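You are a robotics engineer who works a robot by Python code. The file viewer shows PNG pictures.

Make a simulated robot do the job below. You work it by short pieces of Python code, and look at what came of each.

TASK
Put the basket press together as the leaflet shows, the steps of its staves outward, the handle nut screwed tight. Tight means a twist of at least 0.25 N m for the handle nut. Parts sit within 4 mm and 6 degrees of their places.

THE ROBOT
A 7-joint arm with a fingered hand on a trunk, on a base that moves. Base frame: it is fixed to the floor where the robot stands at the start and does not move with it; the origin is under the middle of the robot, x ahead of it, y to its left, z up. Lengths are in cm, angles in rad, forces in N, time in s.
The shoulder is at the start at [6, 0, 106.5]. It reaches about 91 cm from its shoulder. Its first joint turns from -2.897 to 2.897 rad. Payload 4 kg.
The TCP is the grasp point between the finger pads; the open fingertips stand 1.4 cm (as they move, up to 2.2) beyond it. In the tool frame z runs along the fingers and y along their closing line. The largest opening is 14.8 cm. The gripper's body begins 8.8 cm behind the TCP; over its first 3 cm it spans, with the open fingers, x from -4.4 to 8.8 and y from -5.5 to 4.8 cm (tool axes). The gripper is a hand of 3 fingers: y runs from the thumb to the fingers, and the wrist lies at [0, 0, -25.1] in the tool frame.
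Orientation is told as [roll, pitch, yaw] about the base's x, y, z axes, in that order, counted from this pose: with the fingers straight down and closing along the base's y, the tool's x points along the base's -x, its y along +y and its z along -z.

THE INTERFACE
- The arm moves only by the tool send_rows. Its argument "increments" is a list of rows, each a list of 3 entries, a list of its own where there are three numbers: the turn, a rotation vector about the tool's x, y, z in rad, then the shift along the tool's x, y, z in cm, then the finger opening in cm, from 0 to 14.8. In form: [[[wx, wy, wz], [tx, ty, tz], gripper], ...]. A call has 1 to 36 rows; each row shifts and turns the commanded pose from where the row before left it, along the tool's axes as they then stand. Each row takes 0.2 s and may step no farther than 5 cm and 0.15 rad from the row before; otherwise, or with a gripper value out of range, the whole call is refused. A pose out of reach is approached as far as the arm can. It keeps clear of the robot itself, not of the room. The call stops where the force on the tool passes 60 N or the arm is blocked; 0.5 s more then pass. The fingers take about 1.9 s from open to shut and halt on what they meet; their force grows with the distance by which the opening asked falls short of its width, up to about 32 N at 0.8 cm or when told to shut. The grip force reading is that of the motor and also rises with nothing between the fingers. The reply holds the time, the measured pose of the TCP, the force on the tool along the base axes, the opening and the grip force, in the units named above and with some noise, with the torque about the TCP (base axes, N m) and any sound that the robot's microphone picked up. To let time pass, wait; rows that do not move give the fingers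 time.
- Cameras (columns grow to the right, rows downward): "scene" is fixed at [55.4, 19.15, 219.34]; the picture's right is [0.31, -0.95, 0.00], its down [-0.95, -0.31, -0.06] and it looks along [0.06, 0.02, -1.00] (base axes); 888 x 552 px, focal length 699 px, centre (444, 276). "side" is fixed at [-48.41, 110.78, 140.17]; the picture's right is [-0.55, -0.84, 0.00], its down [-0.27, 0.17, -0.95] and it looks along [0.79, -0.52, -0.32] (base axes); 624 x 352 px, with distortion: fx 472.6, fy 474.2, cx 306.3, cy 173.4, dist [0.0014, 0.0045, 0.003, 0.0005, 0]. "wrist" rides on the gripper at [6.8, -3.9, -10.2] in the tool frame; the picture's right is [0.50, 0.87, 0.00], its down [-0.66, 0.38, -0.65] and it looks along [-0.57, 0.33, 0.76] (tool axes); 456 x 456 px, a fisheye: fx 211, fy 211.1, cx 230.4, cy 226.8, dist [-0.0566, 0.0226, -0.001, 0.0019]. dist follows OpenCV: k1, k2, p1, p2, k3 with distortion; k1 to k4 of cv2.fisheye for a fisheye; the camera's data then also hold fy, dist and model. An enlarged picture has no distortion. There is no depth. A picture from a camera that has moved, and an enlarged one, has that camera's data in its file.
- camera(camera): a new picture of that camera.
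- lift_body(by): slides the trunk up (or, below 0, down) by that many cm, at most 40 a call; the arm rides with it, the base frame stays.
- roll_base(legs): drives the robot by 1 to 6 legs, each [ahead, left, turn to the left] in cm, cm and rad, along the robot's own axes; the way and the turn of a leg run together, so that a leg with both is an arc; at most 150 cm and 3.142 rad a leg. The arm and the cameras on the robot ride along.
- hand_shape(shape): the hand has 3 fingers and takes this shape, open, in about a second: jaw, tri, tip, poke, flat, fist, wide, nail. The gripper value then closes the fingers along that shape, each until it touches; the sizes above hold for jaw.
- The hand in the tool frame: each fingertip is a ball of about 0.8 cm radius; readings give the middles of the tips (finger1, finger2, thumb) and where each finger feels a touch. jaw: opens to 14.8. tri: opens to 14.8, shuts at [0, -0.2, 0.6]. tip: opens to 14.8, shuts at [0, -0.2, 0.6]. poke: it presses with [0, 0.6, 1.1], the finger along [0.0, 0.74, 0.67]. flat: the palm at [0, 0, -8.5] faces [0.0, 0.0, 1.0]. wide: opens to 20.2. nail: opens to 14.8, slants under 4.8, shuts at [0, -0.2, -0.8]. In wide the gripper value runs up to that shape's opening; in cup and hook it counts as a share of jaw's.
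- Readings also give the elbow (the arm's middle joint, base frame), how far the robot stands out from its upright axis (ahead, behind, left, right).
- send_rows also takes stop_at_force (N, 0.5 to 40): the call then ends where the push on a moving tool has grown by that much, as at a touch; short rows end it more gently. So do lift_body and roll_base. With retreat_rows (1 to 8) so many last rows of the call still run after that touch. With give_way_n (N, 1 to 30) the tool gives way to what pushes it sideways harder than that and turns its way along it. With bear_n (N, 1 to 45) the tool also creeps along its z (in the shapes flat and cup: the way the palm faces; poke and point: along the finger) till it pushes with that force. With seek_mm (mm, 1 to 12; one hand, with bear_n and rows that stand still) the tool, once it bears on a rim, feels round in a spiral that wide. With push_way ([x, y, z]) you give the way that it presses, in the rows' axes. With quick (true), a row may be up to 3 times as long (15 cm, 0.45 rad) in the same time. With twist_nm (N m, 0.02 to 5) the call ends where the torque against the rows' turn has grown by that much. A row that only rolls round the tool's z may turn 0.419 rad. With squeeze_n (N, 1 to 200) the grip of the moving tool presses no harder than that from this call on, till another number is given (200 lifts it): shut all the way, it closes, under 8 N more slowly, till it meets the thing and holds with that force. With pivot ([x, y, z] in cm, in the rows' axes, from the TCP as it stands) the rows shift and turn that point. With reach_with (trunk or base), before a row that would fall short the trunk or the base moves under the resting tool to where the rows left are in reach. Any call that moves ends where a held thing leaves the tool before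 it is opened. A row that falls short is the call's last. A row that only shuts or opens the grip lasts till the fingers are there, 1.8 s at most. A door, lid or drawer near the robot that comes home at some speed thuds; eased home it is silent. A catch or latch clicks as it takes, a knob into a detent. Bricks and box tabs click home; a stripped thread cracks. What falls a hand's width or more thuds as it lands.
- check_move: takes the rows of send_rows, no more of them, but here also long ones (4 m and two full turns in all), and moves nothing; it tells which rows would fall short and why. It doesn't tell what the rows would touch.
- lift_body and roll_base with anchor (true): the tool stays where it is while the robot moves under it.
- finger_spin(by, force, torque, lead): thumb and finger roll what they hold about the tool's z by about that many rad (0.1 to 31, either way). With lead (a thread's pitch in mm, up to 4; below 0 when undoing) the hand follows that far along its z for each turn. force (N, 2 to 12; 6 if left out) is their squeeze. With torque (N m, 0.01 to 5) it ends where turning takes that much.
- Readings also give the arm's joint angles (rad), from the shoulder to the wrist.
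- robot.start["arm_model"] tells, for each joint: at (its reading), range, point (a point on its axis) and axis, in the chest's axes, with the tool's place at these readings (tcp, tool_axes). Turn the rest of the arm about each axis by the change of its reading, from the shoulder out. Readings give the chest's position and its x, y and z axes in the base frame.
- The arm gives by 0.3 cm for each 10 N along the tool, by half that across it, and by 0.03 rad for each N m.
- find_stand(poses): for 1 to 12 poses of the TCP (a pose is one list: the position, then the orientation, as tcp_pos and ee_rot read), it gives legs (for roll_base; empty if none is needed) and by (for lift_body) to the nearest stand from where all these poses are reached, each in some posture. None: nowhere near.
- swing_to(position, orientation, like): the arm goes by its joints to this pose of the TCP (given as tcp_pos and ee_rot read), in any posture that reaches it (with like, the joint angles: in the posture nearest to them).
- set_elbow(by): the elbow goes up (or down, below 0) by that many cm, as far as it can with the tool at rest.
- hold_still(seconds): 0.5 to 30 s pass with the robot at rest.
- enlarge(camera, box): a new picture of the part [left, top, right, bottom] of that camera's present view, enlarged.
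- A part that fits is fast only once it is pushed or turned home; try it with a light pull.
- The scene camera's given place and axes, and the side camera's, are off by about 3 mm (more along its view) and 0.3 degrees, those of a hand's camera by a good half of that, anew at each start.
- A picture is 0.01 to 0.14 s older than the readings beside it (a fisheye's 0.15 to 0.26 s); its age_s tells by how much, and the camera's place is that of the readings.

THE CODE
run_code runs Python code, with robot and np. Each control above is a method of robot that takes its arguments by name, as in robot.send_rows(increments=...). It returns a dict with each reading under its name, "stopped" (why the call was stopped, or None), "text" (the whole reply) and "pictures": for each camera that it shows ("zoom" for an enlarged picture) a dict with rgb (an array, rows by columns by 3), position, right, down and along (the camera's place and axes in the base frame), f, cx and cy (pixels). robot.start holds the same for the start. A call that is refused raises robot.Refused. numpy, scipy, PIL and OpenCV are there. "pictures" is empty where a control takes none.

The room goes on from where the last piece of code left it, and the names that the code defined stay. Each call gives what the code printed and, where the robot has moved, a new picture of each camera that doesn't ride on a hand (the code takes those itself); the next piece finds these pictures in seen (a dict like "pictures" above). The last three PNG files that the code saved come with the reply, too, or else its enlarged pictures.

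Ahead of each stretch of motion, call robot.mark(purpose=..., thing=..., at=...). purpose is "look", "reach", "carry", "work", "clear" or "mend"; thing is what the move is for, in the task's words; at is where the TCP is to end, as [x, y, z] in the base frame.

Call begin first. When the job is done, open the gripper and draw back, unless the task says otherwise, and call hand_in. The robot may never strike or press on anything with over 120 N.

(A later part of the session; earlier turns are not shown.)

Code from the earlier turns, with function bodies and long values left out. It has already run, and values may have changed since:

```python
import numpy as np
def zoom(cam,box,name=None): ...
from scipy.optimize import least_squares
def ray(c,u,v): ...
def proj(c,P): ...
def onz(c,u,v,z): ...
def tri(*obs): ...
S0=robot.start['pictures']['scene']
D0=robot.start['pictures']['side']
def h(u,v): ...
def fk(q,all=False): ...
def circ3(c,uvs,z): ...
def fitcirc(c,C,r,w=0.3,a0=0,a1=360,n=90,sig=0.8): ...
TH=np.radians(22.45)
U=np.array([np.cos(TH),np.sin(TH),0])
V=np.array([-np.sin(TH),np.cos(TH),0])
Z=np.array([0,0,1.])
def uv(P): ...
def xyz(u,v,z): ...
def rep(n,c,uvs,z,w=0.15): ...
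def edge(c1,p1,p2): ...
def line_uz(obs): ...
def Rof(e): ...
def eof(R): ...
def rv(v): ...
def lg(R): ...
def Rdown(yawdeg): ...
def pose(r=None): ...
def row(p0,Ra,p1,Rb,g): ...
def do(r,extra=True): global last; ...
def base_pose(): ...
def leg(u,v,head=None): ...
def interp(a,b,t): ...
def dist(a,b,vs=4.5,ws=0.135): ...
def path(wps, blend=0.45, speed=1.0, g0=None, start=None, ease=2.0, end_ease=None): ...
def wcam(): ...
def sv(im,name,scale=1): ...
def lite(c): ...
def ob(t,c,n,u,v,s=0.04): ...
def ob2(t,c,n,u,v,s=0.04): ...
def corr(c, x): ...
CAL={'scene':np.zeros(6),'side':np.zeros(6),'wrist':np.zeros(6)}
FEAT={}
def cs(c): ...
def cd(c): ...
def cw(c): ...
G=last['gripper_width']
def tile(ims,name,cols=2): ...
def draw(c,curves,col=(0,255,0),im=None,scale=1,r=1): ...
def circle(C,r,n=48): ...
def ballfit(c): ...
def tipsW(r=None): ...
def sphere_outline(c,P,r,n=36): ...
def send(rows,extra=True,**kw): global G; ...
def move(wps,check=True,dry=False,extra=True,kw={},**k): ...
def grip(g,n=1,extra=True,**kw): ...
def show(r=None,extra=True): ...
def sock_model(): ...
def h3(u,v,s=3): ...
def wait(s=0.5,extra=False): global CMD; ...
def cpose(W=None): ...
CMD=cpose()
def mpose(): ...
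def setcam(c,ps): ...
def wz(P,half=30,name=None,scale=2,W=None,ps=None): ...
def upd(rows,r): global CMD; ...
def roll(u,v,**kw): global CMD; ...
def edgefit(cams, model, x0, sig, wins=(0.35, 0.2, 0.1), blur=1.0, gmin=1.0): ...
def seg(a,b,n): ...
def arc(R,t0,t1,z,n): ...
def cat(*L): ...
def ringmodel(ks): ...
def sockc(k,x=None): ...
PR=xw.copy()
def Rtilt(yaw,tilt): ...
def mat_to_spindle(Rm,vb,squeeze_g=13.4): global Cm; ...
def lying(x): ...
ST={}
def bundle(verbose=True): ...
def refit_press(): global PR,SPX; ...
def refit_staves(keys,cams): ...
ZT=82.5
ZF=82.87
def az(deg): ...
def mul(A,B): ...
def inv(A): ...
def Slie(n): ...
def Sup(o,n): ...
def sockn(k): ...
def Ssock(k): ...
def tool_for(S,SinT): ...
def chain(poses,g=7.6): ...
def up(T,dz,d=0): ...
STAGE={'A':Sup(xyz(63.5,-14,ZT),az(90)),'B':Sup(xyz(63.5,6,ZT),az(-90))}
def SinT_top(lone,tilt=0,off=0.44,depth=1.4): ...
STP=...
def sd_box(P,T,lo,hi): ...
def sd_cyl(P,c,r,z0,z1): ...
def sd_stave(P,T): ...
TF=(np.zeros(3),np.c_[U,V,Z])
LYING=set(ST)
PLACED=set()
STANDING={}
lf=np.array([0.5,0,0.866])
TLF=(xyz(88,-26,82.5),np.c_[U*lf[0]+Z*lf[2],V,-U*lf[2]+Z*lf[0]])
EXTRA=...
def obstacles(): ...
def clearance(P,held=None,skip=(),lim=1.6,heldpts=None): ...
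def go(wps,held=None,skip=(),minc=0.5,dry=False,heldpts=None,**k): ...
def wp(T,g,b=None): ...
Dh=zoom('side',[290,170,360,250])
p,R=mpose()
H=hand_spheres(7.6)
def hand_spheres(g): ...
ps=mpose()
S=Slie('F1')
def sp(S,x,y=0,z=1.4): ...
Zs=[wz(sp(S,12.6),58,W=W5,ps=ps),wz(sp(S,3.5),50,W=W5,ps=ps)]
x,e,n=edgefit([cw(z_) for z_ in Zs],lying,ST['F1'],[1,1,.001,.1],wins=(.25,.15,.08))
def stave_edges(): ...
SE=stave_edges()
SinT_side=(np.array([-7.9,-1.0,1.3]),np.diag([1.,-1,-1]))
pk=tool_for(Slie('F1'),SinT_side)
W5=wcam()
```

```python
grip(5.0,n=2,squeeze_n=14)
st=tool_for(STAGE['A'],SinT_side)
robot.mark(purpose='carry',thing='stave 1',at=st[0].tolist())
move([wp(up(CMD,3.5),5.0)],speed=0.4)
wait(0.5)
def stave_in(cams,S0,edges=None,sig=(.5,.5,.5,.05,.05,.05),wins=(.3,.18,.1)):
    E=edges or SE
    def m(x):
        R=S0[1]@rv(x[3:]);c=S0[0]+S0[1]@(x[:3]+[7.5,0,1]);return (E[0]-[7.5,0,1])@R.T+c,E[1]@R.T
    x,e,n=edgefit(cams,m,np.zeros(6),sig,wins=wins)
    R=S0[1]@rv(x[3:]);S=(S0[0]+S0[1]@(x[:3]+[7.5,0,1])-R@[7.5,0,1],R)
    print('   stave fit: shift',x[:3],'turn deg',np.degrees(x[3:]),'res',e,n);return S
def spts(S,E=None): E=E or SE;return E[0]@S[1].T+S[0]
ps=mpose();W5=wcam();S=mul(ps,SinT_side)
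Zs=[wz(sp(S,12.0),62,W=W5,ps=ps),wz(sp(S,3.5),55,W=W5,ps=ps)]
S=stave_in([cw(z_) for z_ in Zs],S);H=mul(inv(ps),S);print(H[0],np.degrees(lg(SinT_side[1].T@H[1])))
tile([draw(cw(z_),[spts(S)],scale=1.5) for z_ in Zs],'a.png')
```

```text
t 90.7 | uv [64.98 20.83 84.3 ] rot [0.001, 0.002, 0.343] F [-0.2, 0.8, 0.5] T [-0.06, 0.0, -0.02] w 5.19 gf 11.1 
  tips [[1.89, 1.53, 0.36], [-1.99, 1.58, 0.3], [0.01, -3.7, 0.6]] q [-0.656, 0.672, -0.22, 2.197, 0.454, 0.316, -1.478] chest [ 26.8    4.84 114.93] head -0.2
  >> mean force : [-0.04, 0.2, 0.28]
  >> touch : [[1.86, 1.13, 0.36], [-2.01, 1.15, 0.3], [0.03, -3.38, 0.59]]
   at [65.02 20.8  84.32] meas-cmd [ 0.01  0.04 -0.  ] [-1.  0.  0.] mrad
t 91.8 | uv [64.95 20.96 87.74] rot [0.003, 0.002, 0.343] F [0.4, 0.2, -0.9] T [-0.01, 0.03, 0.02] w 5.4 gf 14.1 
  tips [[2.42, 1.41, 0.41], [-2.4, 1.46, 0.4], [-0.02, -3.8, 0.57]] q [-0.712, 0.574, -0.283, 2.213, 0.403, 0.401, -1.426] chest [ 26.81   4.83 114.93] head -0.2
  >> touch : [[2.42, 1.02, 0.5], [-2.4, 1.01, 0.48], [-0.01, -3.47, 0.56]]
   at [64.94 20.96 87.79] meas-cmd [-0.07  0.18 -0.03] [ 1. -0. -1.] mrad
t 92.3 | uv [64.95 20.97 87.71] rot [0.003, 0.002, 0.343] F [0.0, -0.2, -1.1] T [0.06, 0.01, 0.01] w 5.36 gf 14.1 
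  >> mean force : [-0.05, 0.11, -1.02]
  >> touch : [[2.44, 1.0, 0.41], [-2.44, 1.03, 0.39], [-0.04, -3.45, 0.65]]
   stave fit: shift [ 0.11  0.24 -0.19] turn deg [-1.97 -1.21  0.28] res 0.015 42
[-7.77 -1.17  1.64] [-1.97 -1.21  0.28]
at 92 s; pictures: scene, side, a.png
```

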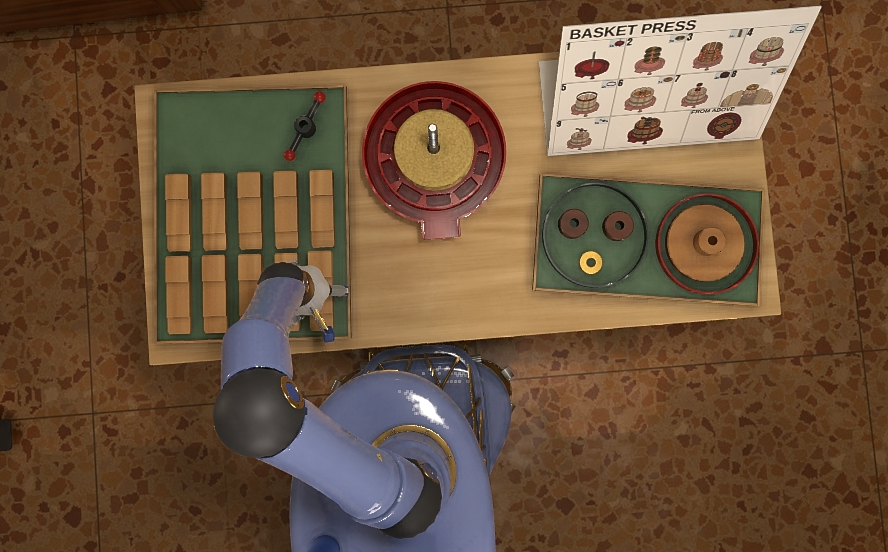

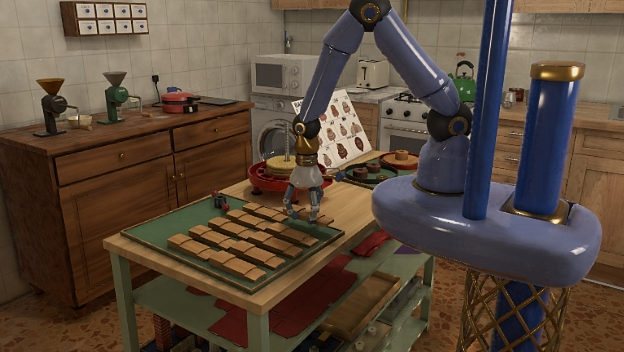

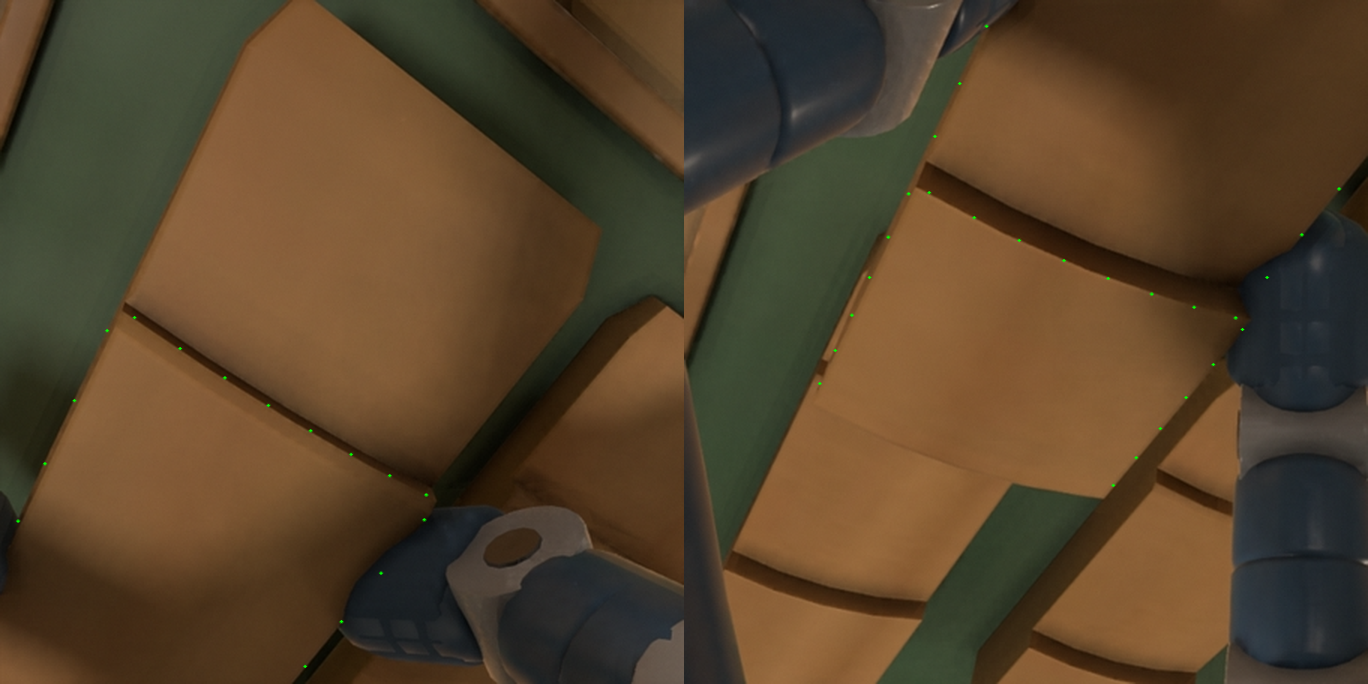

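```python
LYING.discard('F1');HELD=H
st=tool_for(STAGE['A'],HELD)
m1=interp((*CMD,0),(*st,0),0.12);m2=interp((*CMD,0),(*st,0),0.9)
go([(np.r_[m1[0][:2],94.0],m1[1],5.0),(np.r_[m2[0][:2],96],m2[1],5.0),wp(up(st,1.8),5.0)],held=HELD,speed=0.9)
wait(0.5)
ps=mpose();W5=wcam();S=mul(ps,HELD)
Zs=[wz(sp(S,12.0),62,W=W5,ps=ps),wz(sp(S,3.5),55,W=W5,ps=ps)]
S=stave_in([cw(z_) for z_ in Zs],S);H=mul(inv(ps),S);print(H[0],np.degrees(lg(SinT_side[1].T@H[1])),uv(S[0]),uv(S[1][:,0]))
q=proj(cd(D0),sp(S,7))[0];Dh=zoom('side',[q[0]-45,q[1]-32,q[0]+45,q[1]+32])
tile([draw(cw(z_),[spts(S)],scale=1.2) for z_ in Zs],'a.png');sv(draw(cd(Dh),[spts(S),STP@S[1].T+S[0]],scale=2),'b.png')
```

```text
20 rows; near: {}
t 96.9 | uv [ 62.11 -12.57  92.36] rot [0.055, 1.553, 2.05] F [0.2, -0.3, -0.3] T [0.0, 0.03, -0.01] w 5.38 gf 13.7 
  tips [[2.21, 1.52, 0.44], [-2.38, 1.37, 0.36], [-0.02, -3.8, 0.57]] q [-0.895, 1.342, -0.571, 2.178, -0.92, 0.916, -1.667] chest [ 26.69   4.88 115.18] head -0.2
  >> touch : [[2.27, 0.97, 0.38], [-2.34, 0.95, 1.13], [0.02, -3.4, 0.62]]
   at [ 62.17 -12.51  92.32] meas-cmd [-0.07  0.05  0.22] [-2.  6. -2.] mrad
t 97.4 | uv [ 62.1  -12.61  92.4 ] rot [-0.125, 1.548, 1.868] F [-0.4, -0.2, -1.0] T [0.02, -0.03, -0.02] w 5.38 gf 13.7 
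  >> mean force : [0.16, -0.29, -0.98]
  >> touch : [[2.33, 0.94, 0.4], [-2.31, 0.95, 1.08], [-0.02, -3.46, 0.67]]
   stave fit: shift [-0.21  0.08 -0.42] turn deg [ 2.26 -5.49  0.53] res 0.013 42
[-7.83 -1.2   2.78] [ 0.29 -6.68  0.93] [ 63.39 -15.09  84.53] [0.01 0.09 1.  ]
at 97 s; pictures: scene, side, a.png, b.png
```

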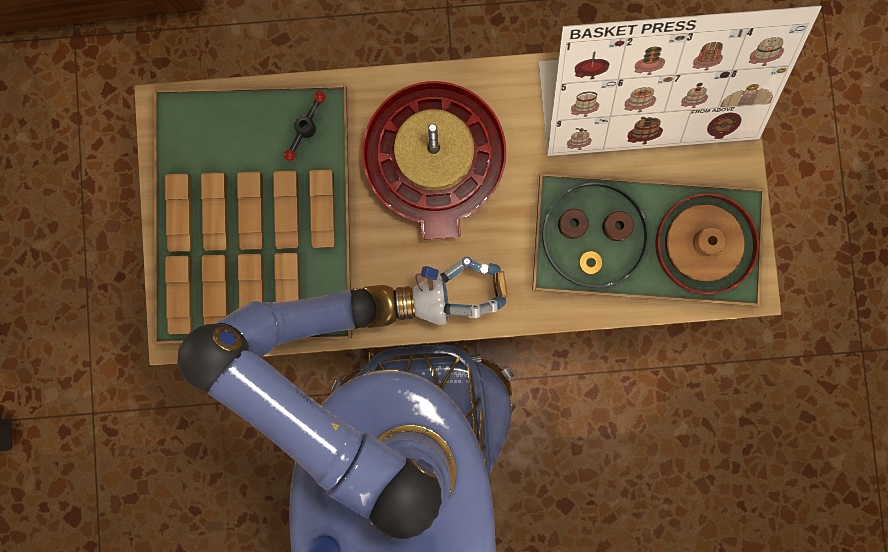

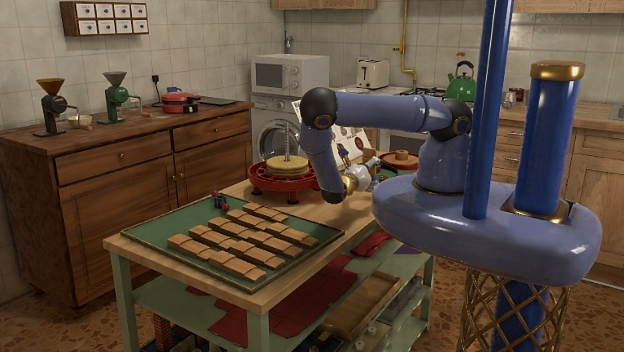

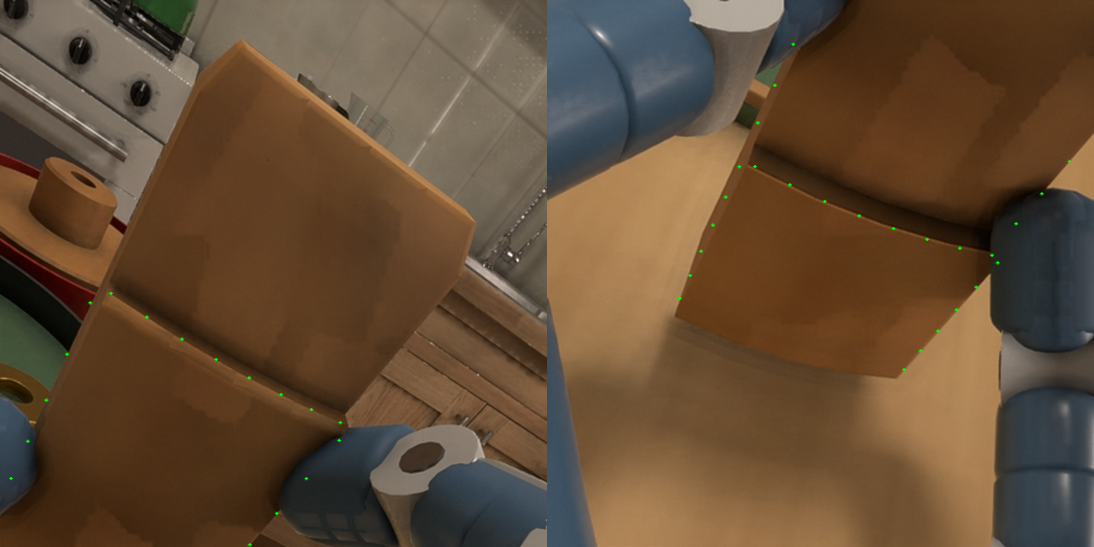

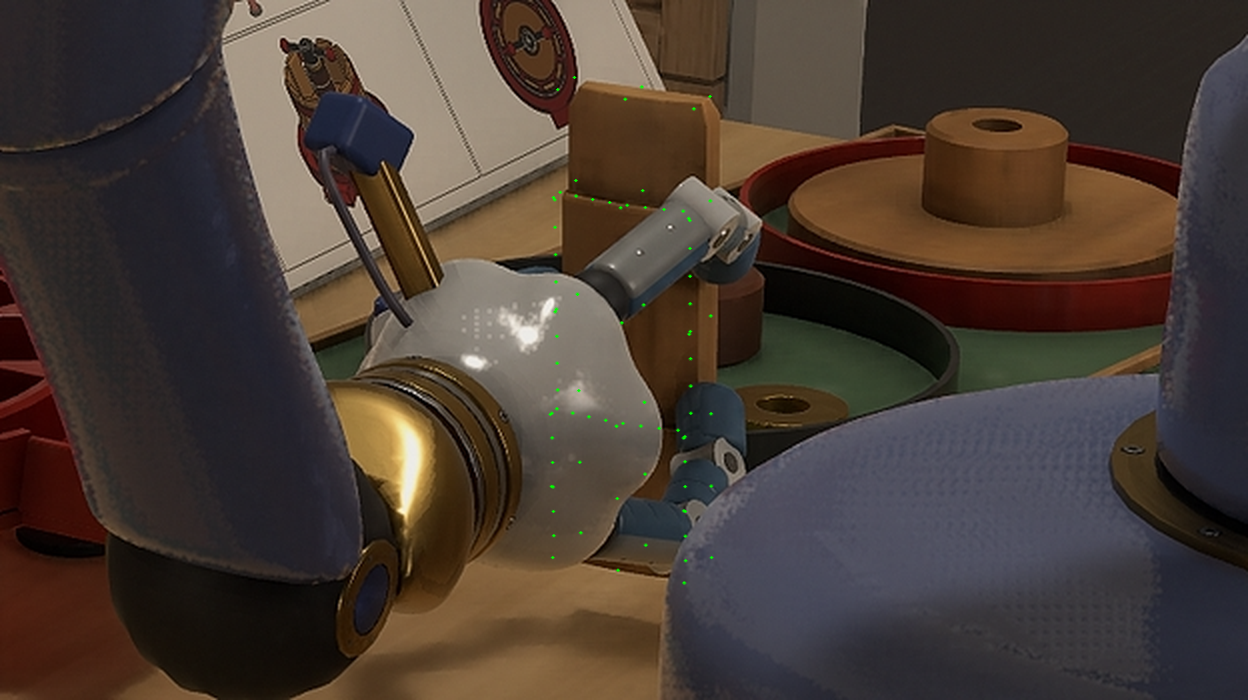

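```python
def szoom(P,half=25):
    q=proj(cs(S0),P)[0];return zoom('scene',[q[0]-half*1.6,q[1]-half,q[0]+half*1.6,q[1]+half])
Sz=szoom(sp(S,8),30)
CORN=np.array([[15,1.9,0],[15,-1.9,0],[15,1.9,.85],[15,-1.9,.85],[11.85,2.2,1.47],[11.85,-2.2,1.47],[5,2.2,1.9],[5,-2.2,1.9],[.3,2.2,0],[.3,-2.2,0],[.3,2.2,1.9],[.3,-2.2,1.9]])
sv(draw(cs(Sz),[CORN@S[1].T+S[0]],scale=1.6,r=2),'a.png')
Zs2=[wz(sp(S,13.0),40,W=W5,ps=ps),wz(sp(S,2.0),36,W=W5,ps=ps)]
tile([draw(cw(z_),[CORN@S[1].T+S[0]],scale=1.6,r=2) for z_ in Zs2],'b.png')
```

```text
at 97 s; pictures: a.png, b.png
```

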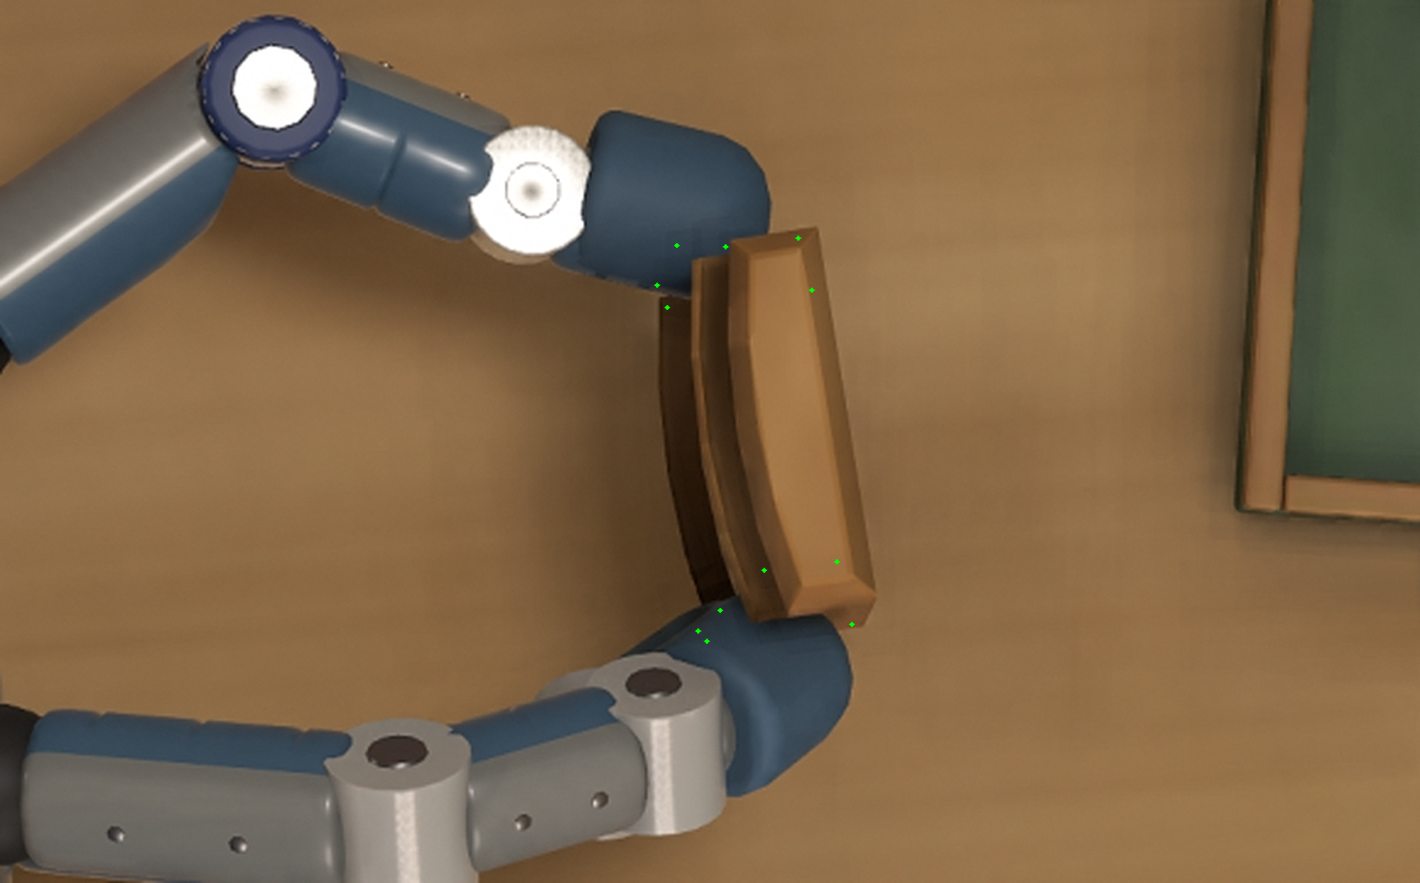

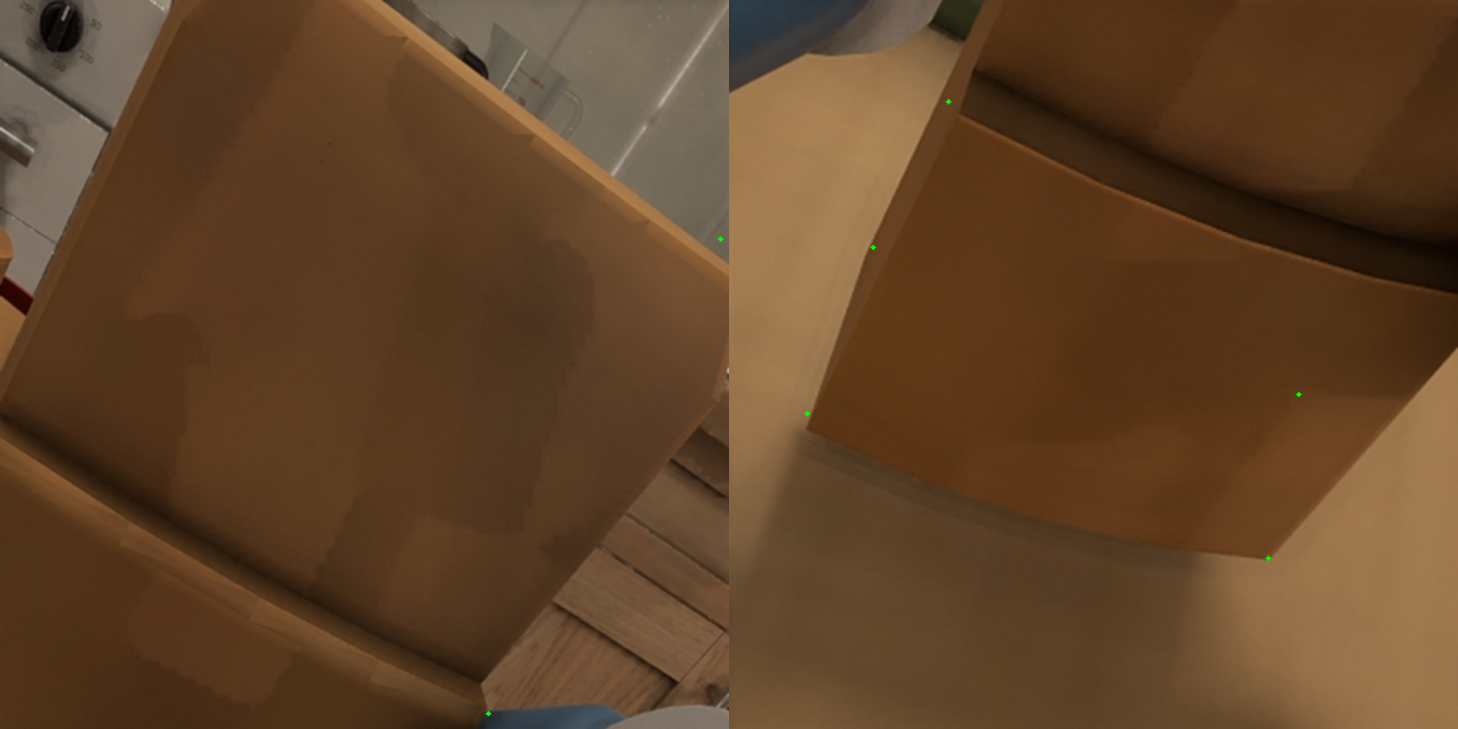

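```python
cS=cs(Sz);cA=cw(Zs2[0]);cB=cw(Zs2[1]);cC=cw(Zs[0]);cD=cw(Zs[1])
def dims_pts(d):
    w,h1,h2,h3_,x1,x2,x3,c0=d
    return [(cS,(x3,w,0),(818,228),1.6),(cS,(x3,-w,0),(875,597),1.6),(cS,(x3,w,h3_),(731,242),1.6),(cS,(x3,-w,h3_),(788,615),1.6),
     (cS,(x2-.2,w,h2),(693,260),1.6),(cS,(x2-.2,-w,h2),(751,621),1.6),(cS,(x1,w,h1),(660,298),1.6),(cS,(c0,-w,0),(863,625),1.6),
     (cB,(x1,w,h1),(231,114),1.6),(cB,(x1,w,h2),(245,70),1.6),(cB,(c0,w,h1),(78,429),1.6),(cB,(c0,-w,h1),(539,558),1.6),
     (cA,(x2,-w,h3_),(483,683),1.6),(cA,(x3,-w,h3_),(718,397),1.6),(cC,(x2,w,h3_),(113,285),1.2),(cD,(x1,-w,h1),(446,253),1.2)]
d0=np.array([2.2,1.9,1.48,1.06,5.0,11.85,14.4,0.3])
def res(x):
    R=S[1]@rv(x[3:6]);o=S[0]+x[:3];out=[]
    for c,P,q,sc in dims_pts(x[6:14]):
        oo,d=ray(c,*h3(*q,sc));out+=list(np.cross(o+R@np.array(P)+(np.r_[x[14:16],0] if c is cS else 0)-oo,d)/0.03)
    return np.r_[out,(x[6:14]-d0)/[.02,.06,.06,.06,.03,.06,.2,.1],x[14:16]/0.15]
s=least_squares(res,np.r_[np.zeros(6),d0,0,0],loss='soft_l1');x=s.x
S1_=(S[0]+x[:3],S[1]@rv(x[3:6]));print(x[6:14],'scene offset',uv(np.r_[x[14:16],0]),np.linalg.norm(s.fun[:48].reshape(-1,3),axis=1)*.03)
print(uv(S1_[0]),uv(S1_[1][:,0]).round(3).tolist(),uv(S1_[1][:,2]));H=mul(inv(ps),S1_);print(H[0],np.degrees(lg(SinT_side[1].T@H[1])))
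```

```text
[ 2.19  1.94  1.48  1.04  4.99 11.89 14.52  0.29] scene offset [-0.03 -0.    0.  ] [0.01 0.02 0.01 0.03 0.02 0.02 0.02 0.02 0.01 0.01 0.02 0.01 0.04 0.   0.07 0.18]
[ 63.41 -15.16  84.34] [-0.001, 0.076, 0.997] [-0.07  0.99 -0.08]
[-8.01 -1.21  2.85] [ 2.39 -5.63  0.41]
at 97 s; pictures: none, as the robot has not moved
```

```python
def sarc(x_,R_,n=8):
    y=np.linspace(-2,2,n);r=np.sqrt(R_**2-y*y);return np.c_[0*y+x_,y,r-8.05],np.c_[0*y,r/R_,-y/R_]
def stave_edges(foot=True,thin=True):
    L=[]
    for s in (1,-1):
        L+=[seg([0.7,2.2*s,1.94],[4.8,2.2*s,1.94],6),seg([5.6,2.2*s,1.48],[11.5,2.2*s,1.48],8)]
        if thin: L+=[seg([12.3,2.2*s,1.04],[14.3,2.2*s,1.04],4)]
    L+=[sarc(5.0,10.23),sarc(11.9,9.35)]
    if foot: L+=[sarc(0.3,10.23)]
    return cat(*L)
SEW=stave_edges()
HELD=H
def upright(S,z=None):
    # the same stave stood plumb on its foot
    n=S[1][:,2].copy();n[2]=0;n/=np.linalg.norm(n);o=S[0].copy()
    if z is not None: o[2]=z
    return Sup(o,n)
Sg=upright(S1_,ZT);Sg=(Sg[0]+0.5*V,Sg[1]);st=tool_for(Sg,HELD)
CMD=ps
go([wp(up(st,1.0),5.0),wp(up(st,-0.8),5.0)],held=HELD,skip=('table',),speed=0.3,kw=dict(stop_at_force=2.0))
wait(0.5)
ps=mpose();W5=wcam();S=mul(ps,HELD)
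Zs=[wz(sp(S,12.0),62,W=W5,ps=ps),wz(sp(S,3.0),50,W=W5,ps=ps)]
S=stave_in([cw(z_) for z_ in Zs],S,SEW);H=mul(inv(ps),S);print(H[0],np.degrees(lg(SinT_side[1].T@H[1])),uv(S[0]),uv(S[1][:,0]).round(3).tolist())
Sz=szoom(sp(S,8),30)
CORN=np.array([[14.5,2.2,0],[14.5,-2.2,0],[14.5,2.2,1.04],[14.5,-2.2,1.04],[11.7,2.2,1.48],[11.7,-2.2,1.48],[5,2.2,1.94],[5,-2.2,1.94],[.3,2.2,0],[.3,-2.2,0]])
sv(draw(cs(Sz),[CORN@S[1].T+S[0]],scale=1.2,r=2),'b.png')
tile([draw(cw(z_),[spts(S,SEW)],scale=1.2) for z_ in Zs],'a.png')
```

```text
5 rows; near: {}
t 99.5 | uv [ 62.15 -12.52  90.15] rot [-0.108, 1.479, 1.886] F [-0.2, 0.4, 0.7] T [0.01, -0.02, 0.01] w 5.34 gf 14.4 | STOP: stopped in row 5: the force on the tool changed by as much as was asked; the commanded pose now lies on the row's line, as far along as the tool got
  tips [[2.41, 1.44, 0.41], [-2.28, 1.39, 0.52], [-0.02, -3.8, 0.57]] q [-0.874, 1.34, -0.555, 2.171, -0.932, 0.859, -1.642] chest [ 26.68   4.89 115.17] head -0.21
  >> touch : [[2.36, 0.94, 0.34], [-2.44, 0.98, 1.23], [0.01, -3.34, 0.64]]
t 100.0 | uv [ 62.14 -12.52  90.15] rot [-0.107, 1.477, 1.887] F [0.3, 0.2, 1.3] T [0.01, -0.02, 0.0] w 5.34 gf 14.6 
  >> mean force : [0.09, -0.03, 0.72]
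  >> touch : [[2.39, 0.89, 0.42], [-2.34, 1.03, 1.22], [0.0, -3.41, 0.57]]
   stave fit: shift [0.06 0.07 0.04] turn deg [-0.69 -0.35  0.76] res 0.024 58
[-7.95 -1.17  2.86] [ 1.67 -6.    1.12] [ 63.48 -14.58  81.98] [0.008, 0.011, 1.0]
at 100 s; pictures: scene, side, b.png, a.png
```

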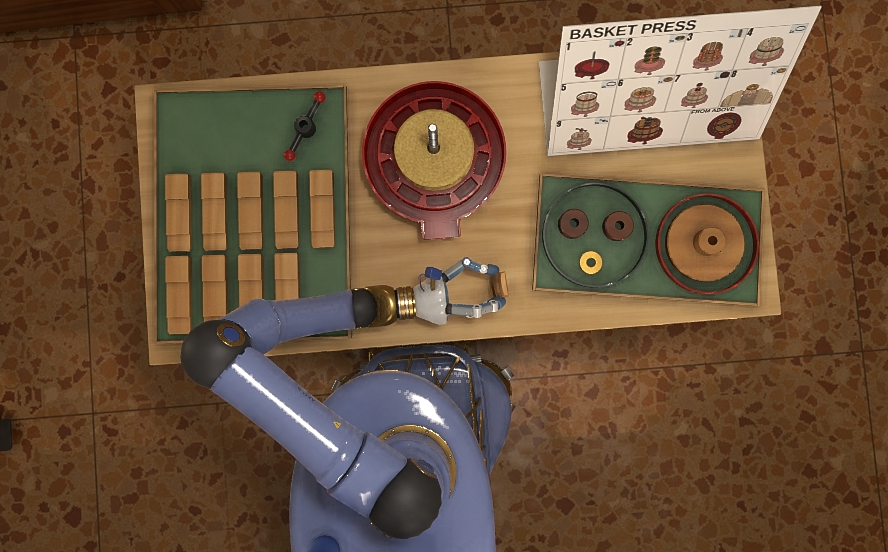

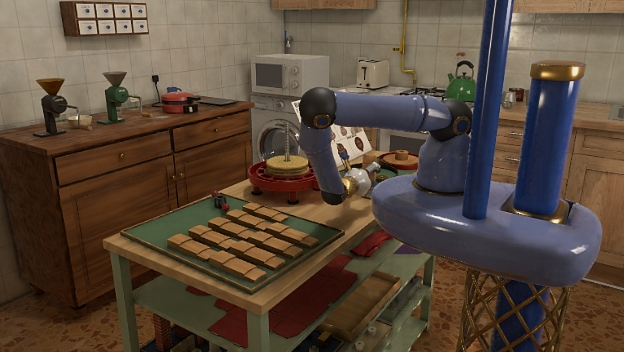

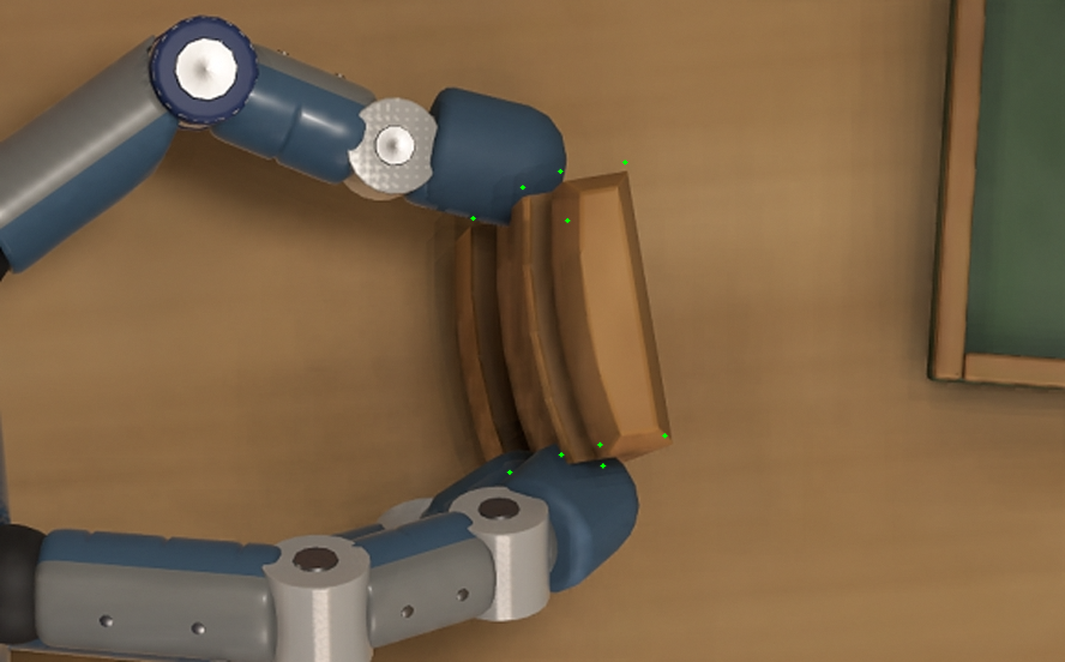

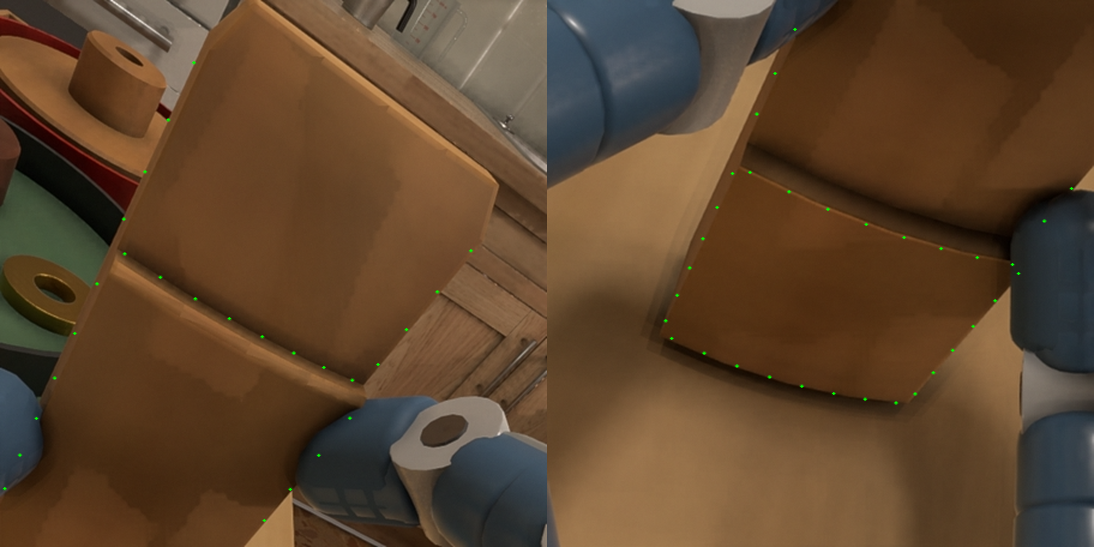

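```python
ZT=82.05
robot.mark(purpose='clear',thing='stave 1',at=(CMD[0]-2.5*CMD[1][:,2]).tolist())
send([[[0,0,0],[0,0,0],g_] for g_ in (6.0,6.8,7.6,8.4,8.4)])
def view_edges(c,S,foot=True,thin=True,mid=True):
    q=S[1].T@(c['position']-S[0]);L=[]
    for s in (1,-1):
        if q[1]*s>2.6: L+=[seg([0.7,2.2*s,0],[14.3 if thin else 11.5,2.2*s,0],14)]
        L+=[seg([0.7,2.2*s,1.94],[4.8,2.2*s,1.94],6),seg([5.8,2.2*s,1.48],[11.5,2.2*s,1.48],8)]
        if thin: L+=[seg([12.4,2.2*s,1.04],[14.3,2.2*s,1.04],4)]
    L+=[sarc(5.0,10.23)]
    if mid: L+=[sarc(11.9,9.35)]
    if foot: L+=[sarc(0.3,10.23)]
    return cat(*L)
TOPE=cat(seg([14.5,-2,0],[14.5,2,0],8),seg([14.5,2.2,.15],[14.5,2.2,.9],3),seg([14.5,-2.2,.15],[14.5,-2.2,.9],3),sarc(15,9.15,8),seg([15,-1.7,.2],[15,1.7,.2],8))
def measure_side(H0,sig=(.5,.5,.5,.05,.05,.05),name='a.png'):
    ps=mpose();W5=wcam();S=mul(ps,H0)
    Zs=[cw(wz(sp(S,12.0),62,W=W5,ps=ps)),cw(wz(sp(S,3.0),50,W=W5,ps=ps))];E=view_edges(Zs[0],S)
    S=stave_in(Zs,S,E,sig=sig);H=mul(inv(ps),S)
    print('   in hand',H[0],np.degrees(lg(SinT_side[1].T@H[1])),'foot',uv(S[0]),'axis',uv(S[1][:,0]).round(3).tolist(),'n',uv(S[1][:,2]))
    if name: tile([draw(z_,[spts(S,E)]) for z_ in Zs],name)
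    return S,H
S,H=measure_side(H)
Sz=szoom(sp(S,8),30);sv(draw(cs(Sz),[CORN@S[1].T+S[0],spts(S,TOPE)],scale=1.2,r=1.5),'b.png')
```

```text
t 102.1 | uv [ 62.15 -12.51  90.13] rot [-0.102, 1.476, 1.893] F [-0.5, 0.1, 0.4] T [0.01, 0.03, 0.0] w 8.31 gf 0.1 
  tips [[4.28, 2.5, 0.56], [-4.33, 2.48, 0.52], [0.01, -5.04, 0.61]] q [-0.874, 1.34, -0.553, 2.171, -0.932, 0.859, -1.642] chest [ 26.69   4.89 115.18] head -0.2
  >> mean force : [-0.17, -0.17, -0.04]
   at [ 62.17 -12.51  90.14] meas-cmd [ 0.    0.01 -0.01] [2. 0. 1.] mrad
   stave fit: shift [ 0.03  0.01 -0.04] turn deg [-1.75  0.18 -0.24] res 0.021 74
   in hand [-7.92 -1.18  2.87] [-0.07 -5.83  0.8 ] foot [ 63.49 -14.58  81.99] axis [0.004, 0.008, 1.0] n [-0.03  1.   -0.01]
at 102 s; pictures: scene, side, a.png, b.png
```

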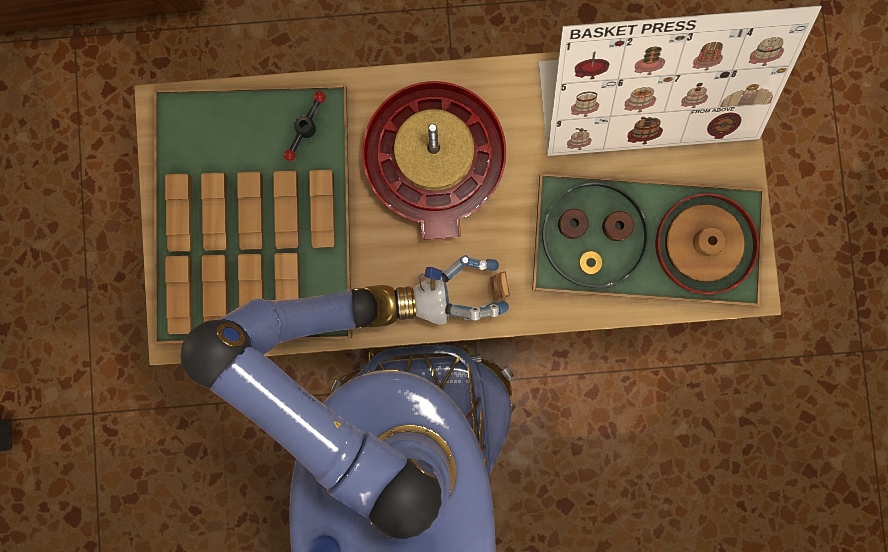

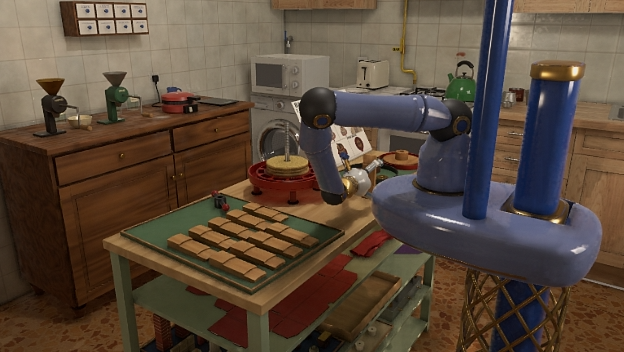

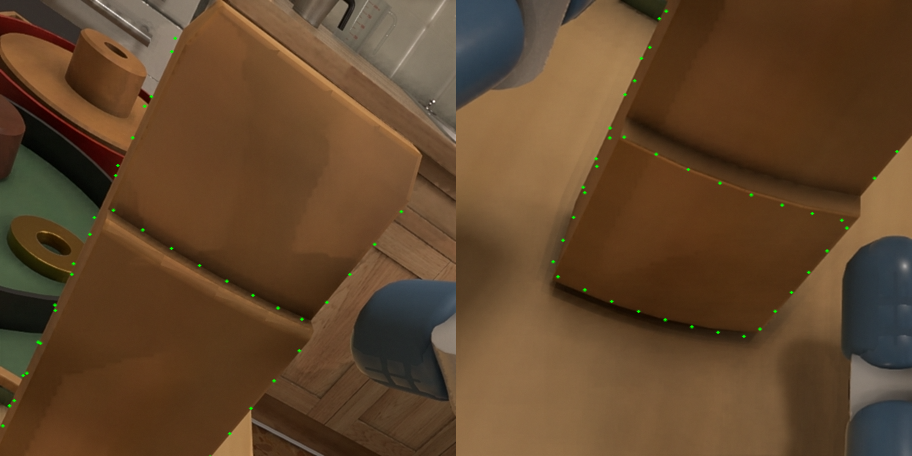

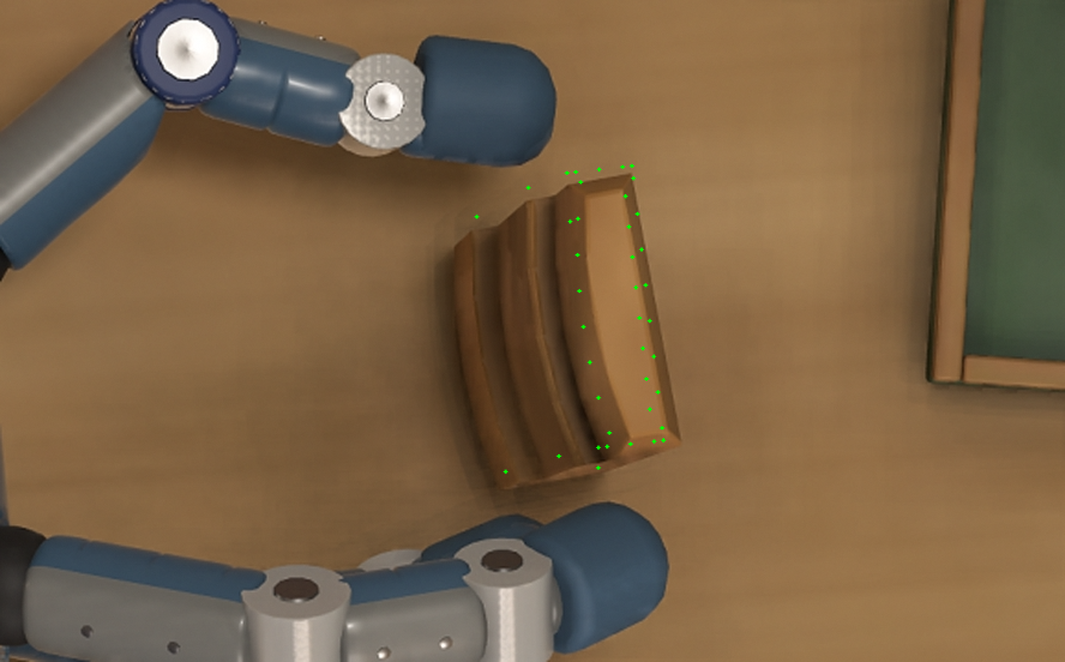

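```python
def view_edges(c,S,foot=True,thin=True,mid=True,top=False):
    q=S[1].T@(c['position']-S[0]);L=[]
    for s in (1,-1):
        if q[1]*s>2.25 and q[2]>1: L+=[seg([0.7,2.2*s,0],[14.3 if thin else 11.5,2.2*s,0],16)]
        if q[1]*s<=2.25 or (q[1]*s-2.2)>0.35*abs(q[2]):
            L+=[seg([0.7,2.2*s,1.94],[4.8,2.2*s,1.94],6),seg([6.0,2.2*s,1.48],[11.5,2.2*s,1.48],8)]
            if thin: L+=[seg([12.6,2.2*s,1.04],[14.3,2.2*s,1.04],4)]
    L+=[sarc(5.0,10.23)]
    if mid: L+=[sarc(11.9,9.35)]
    if foot: L+=[sarc(0.3,10.23)]
    if top: L+=[seg([14.5,-2,0],[14.5,2,0],12),seg([14.5,2.2,.15],[14.5,2.2,.9],4),seg([14.5,-2.2,.15],[14.5,-2.2,.9],4)]
    return cat(*L)
WINS=(.35,.25,.18,.12,.08,.06)
def stand_scene(S0_,name='b.png'):
    S0_=upright(S0_,ZT);c=cs(szoom(sp(S0_,8),30));E=view_edges(c,S0_,mid=False,top=True)
    S=stave_in([c],S0_,E,sig=(.001,.5,.5,.1,1e-4,1e-4),wins=WINS)
    print('   scene: foot',uv(S[0]),'n az',np.degrees(np.arctan2(*uv(S[1][:,2])[1::-1])).round(2))
    if name: sv(draw(c,[spts(S,E)],r=1.5),name)
    return S,c
Ss,cS=stand_scene(S)
ps=mpose();Zs=[cw(wz(sp(Ss,12.0),62,ps=ps)),cw(wz(sp(Ss,3.0),50,ps=ps))];E=view_edges(Zs[0],Ss)
Sw=stave_in(Zs,Ss,E,sig=(.5,.5,.5,1e-4,1e-4,1e-4),wins=WINS);print(uv(Sw[0]))
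Sw2=stave_in(Zs,Sw,E,wins=WINS);print(uv(Sw2[0]))
tile([draw(z_,[spts(Sw,E)],scale=1.5) for z_ in Zs],'a.png')
```

```text
stave fit: shift [ 0.   -0.13 -0.02] turn deg [3.77 0.   0.  ] res 0.007 70
   scene: foot [ 63.43 -14.59  82.05] n az 95.59
   stave fit: shift [-0.11  0.08 -0.01] turn deg [ 0. -0. -0.] res 0.008 56
[ 63.51 -14.6   81.94]
   stave fit: shift [0.02 0.01 0.03] turn deg [ 0.2  -0.23  0.04] res 0.004 56
[ 63.52 -14.6   81.96]
at 102 s; pictures: b.png, a.png
```

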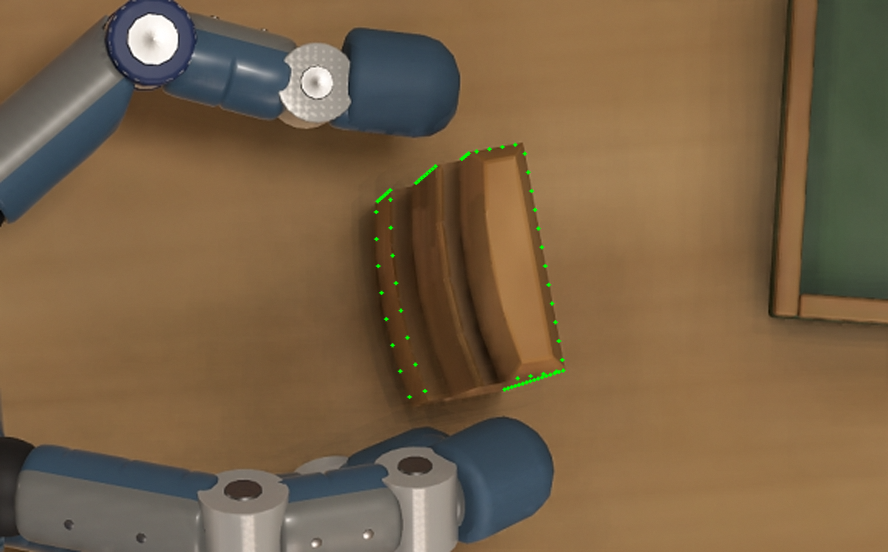

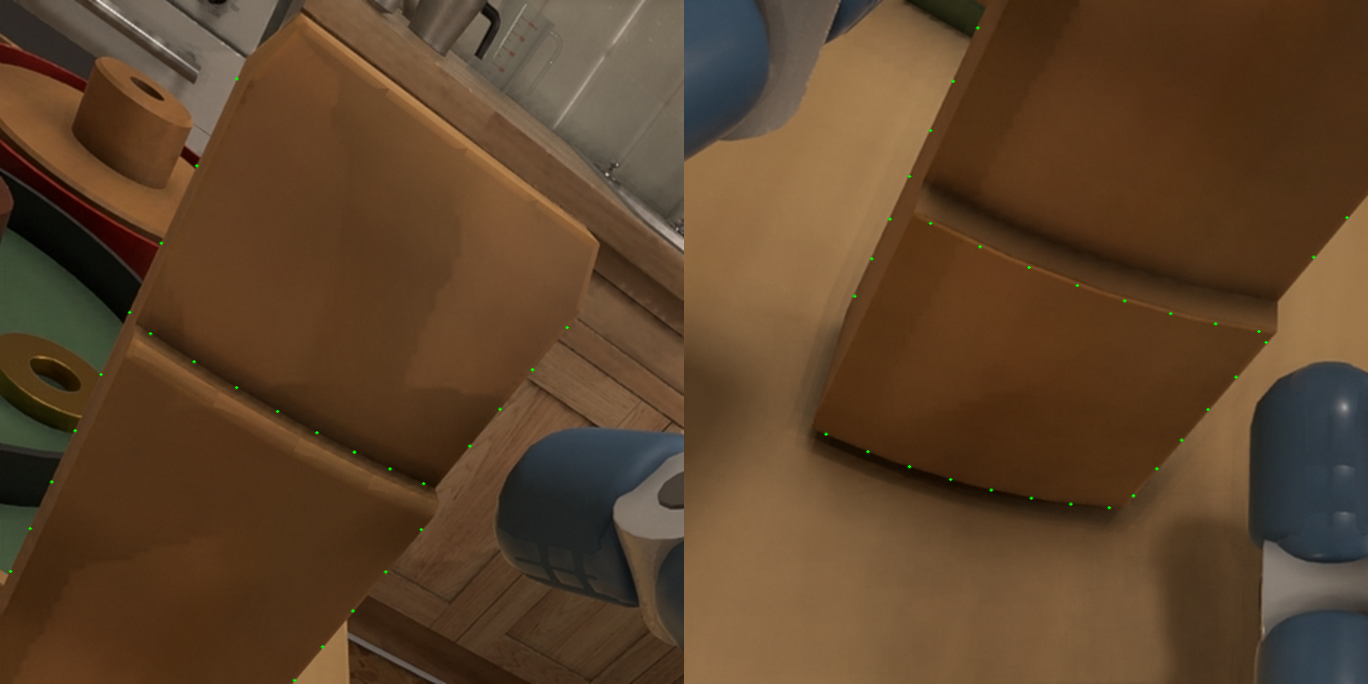

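```python
def add_stave_obs(tag,Ss,cS,Sw,Zs):
    for nm,P,z_ in (('a',(13,0,1.3),Zs[0]),('b',(2,0,2.18),Zs[1])):
        ob('scene',rawS,tag+nm,*proj(cS,sp(Ss,*P))[0],.03);ob('wrist',rawW[z_ is Zs[1]],tag+nm,*proj(z_,sp(Sw,*P))[0],.02)
def uncorr(c,t):
    x=CAL[t];A=np.array([c['right'],c['down'],c['along']]).T@rv(-x[3:]);d=dict(c);d['position']=c['position']-A@x[:3];d['right'],d['down'],d['along']=A.T;return d
rawS=uncorr(cS,'scene');rawW=[uncorr(z_,'wrist') for z_ in Zs];add_stave_obs('st1',Ss,cS,Sw2,Zs)
ZT=82.0
SG=upright(((Ss[0]+Sw[0])/2,Ss[1]),ZT);STANDING={'standing':SG}
def top_grip(side,tilt=0): return SinT_top(90,tilt,-0.44,1.2) if side=='A' else SinT_top(-90,tilt,0.44,1.2)
HT=top_grip('A',6);tp=tool_for(SG,HT)
robot.mark(purpose='reach',thing='stave 1',at=tp[0].tolist())
def regrip_path(SG,tp,g1=4.0):
    n=SG[1][:,2];top=sp(SG,15,0,.6);a=(*CMD,G);b=(*tp,g1)
    return [(CMD[0]+3.2*n+0.8*Z,CMD[1],G,0.4),(top+7.0*n+1.5*Z,interp(a,b,0.45)[1],6.5),(top+1.5*n+4.5*Z,interp(a,b,0.92)[1],g1+.3),(tp[0]+3.6*Z,tp[1],g1)]
P=go(regrip_path(SG,tp),dry=True)
```

```text
18 rows; near: {('hand', 'standing'): (0.63, 0.01)}
ok 18 rows
at 102 s; pictures: scene, side
```

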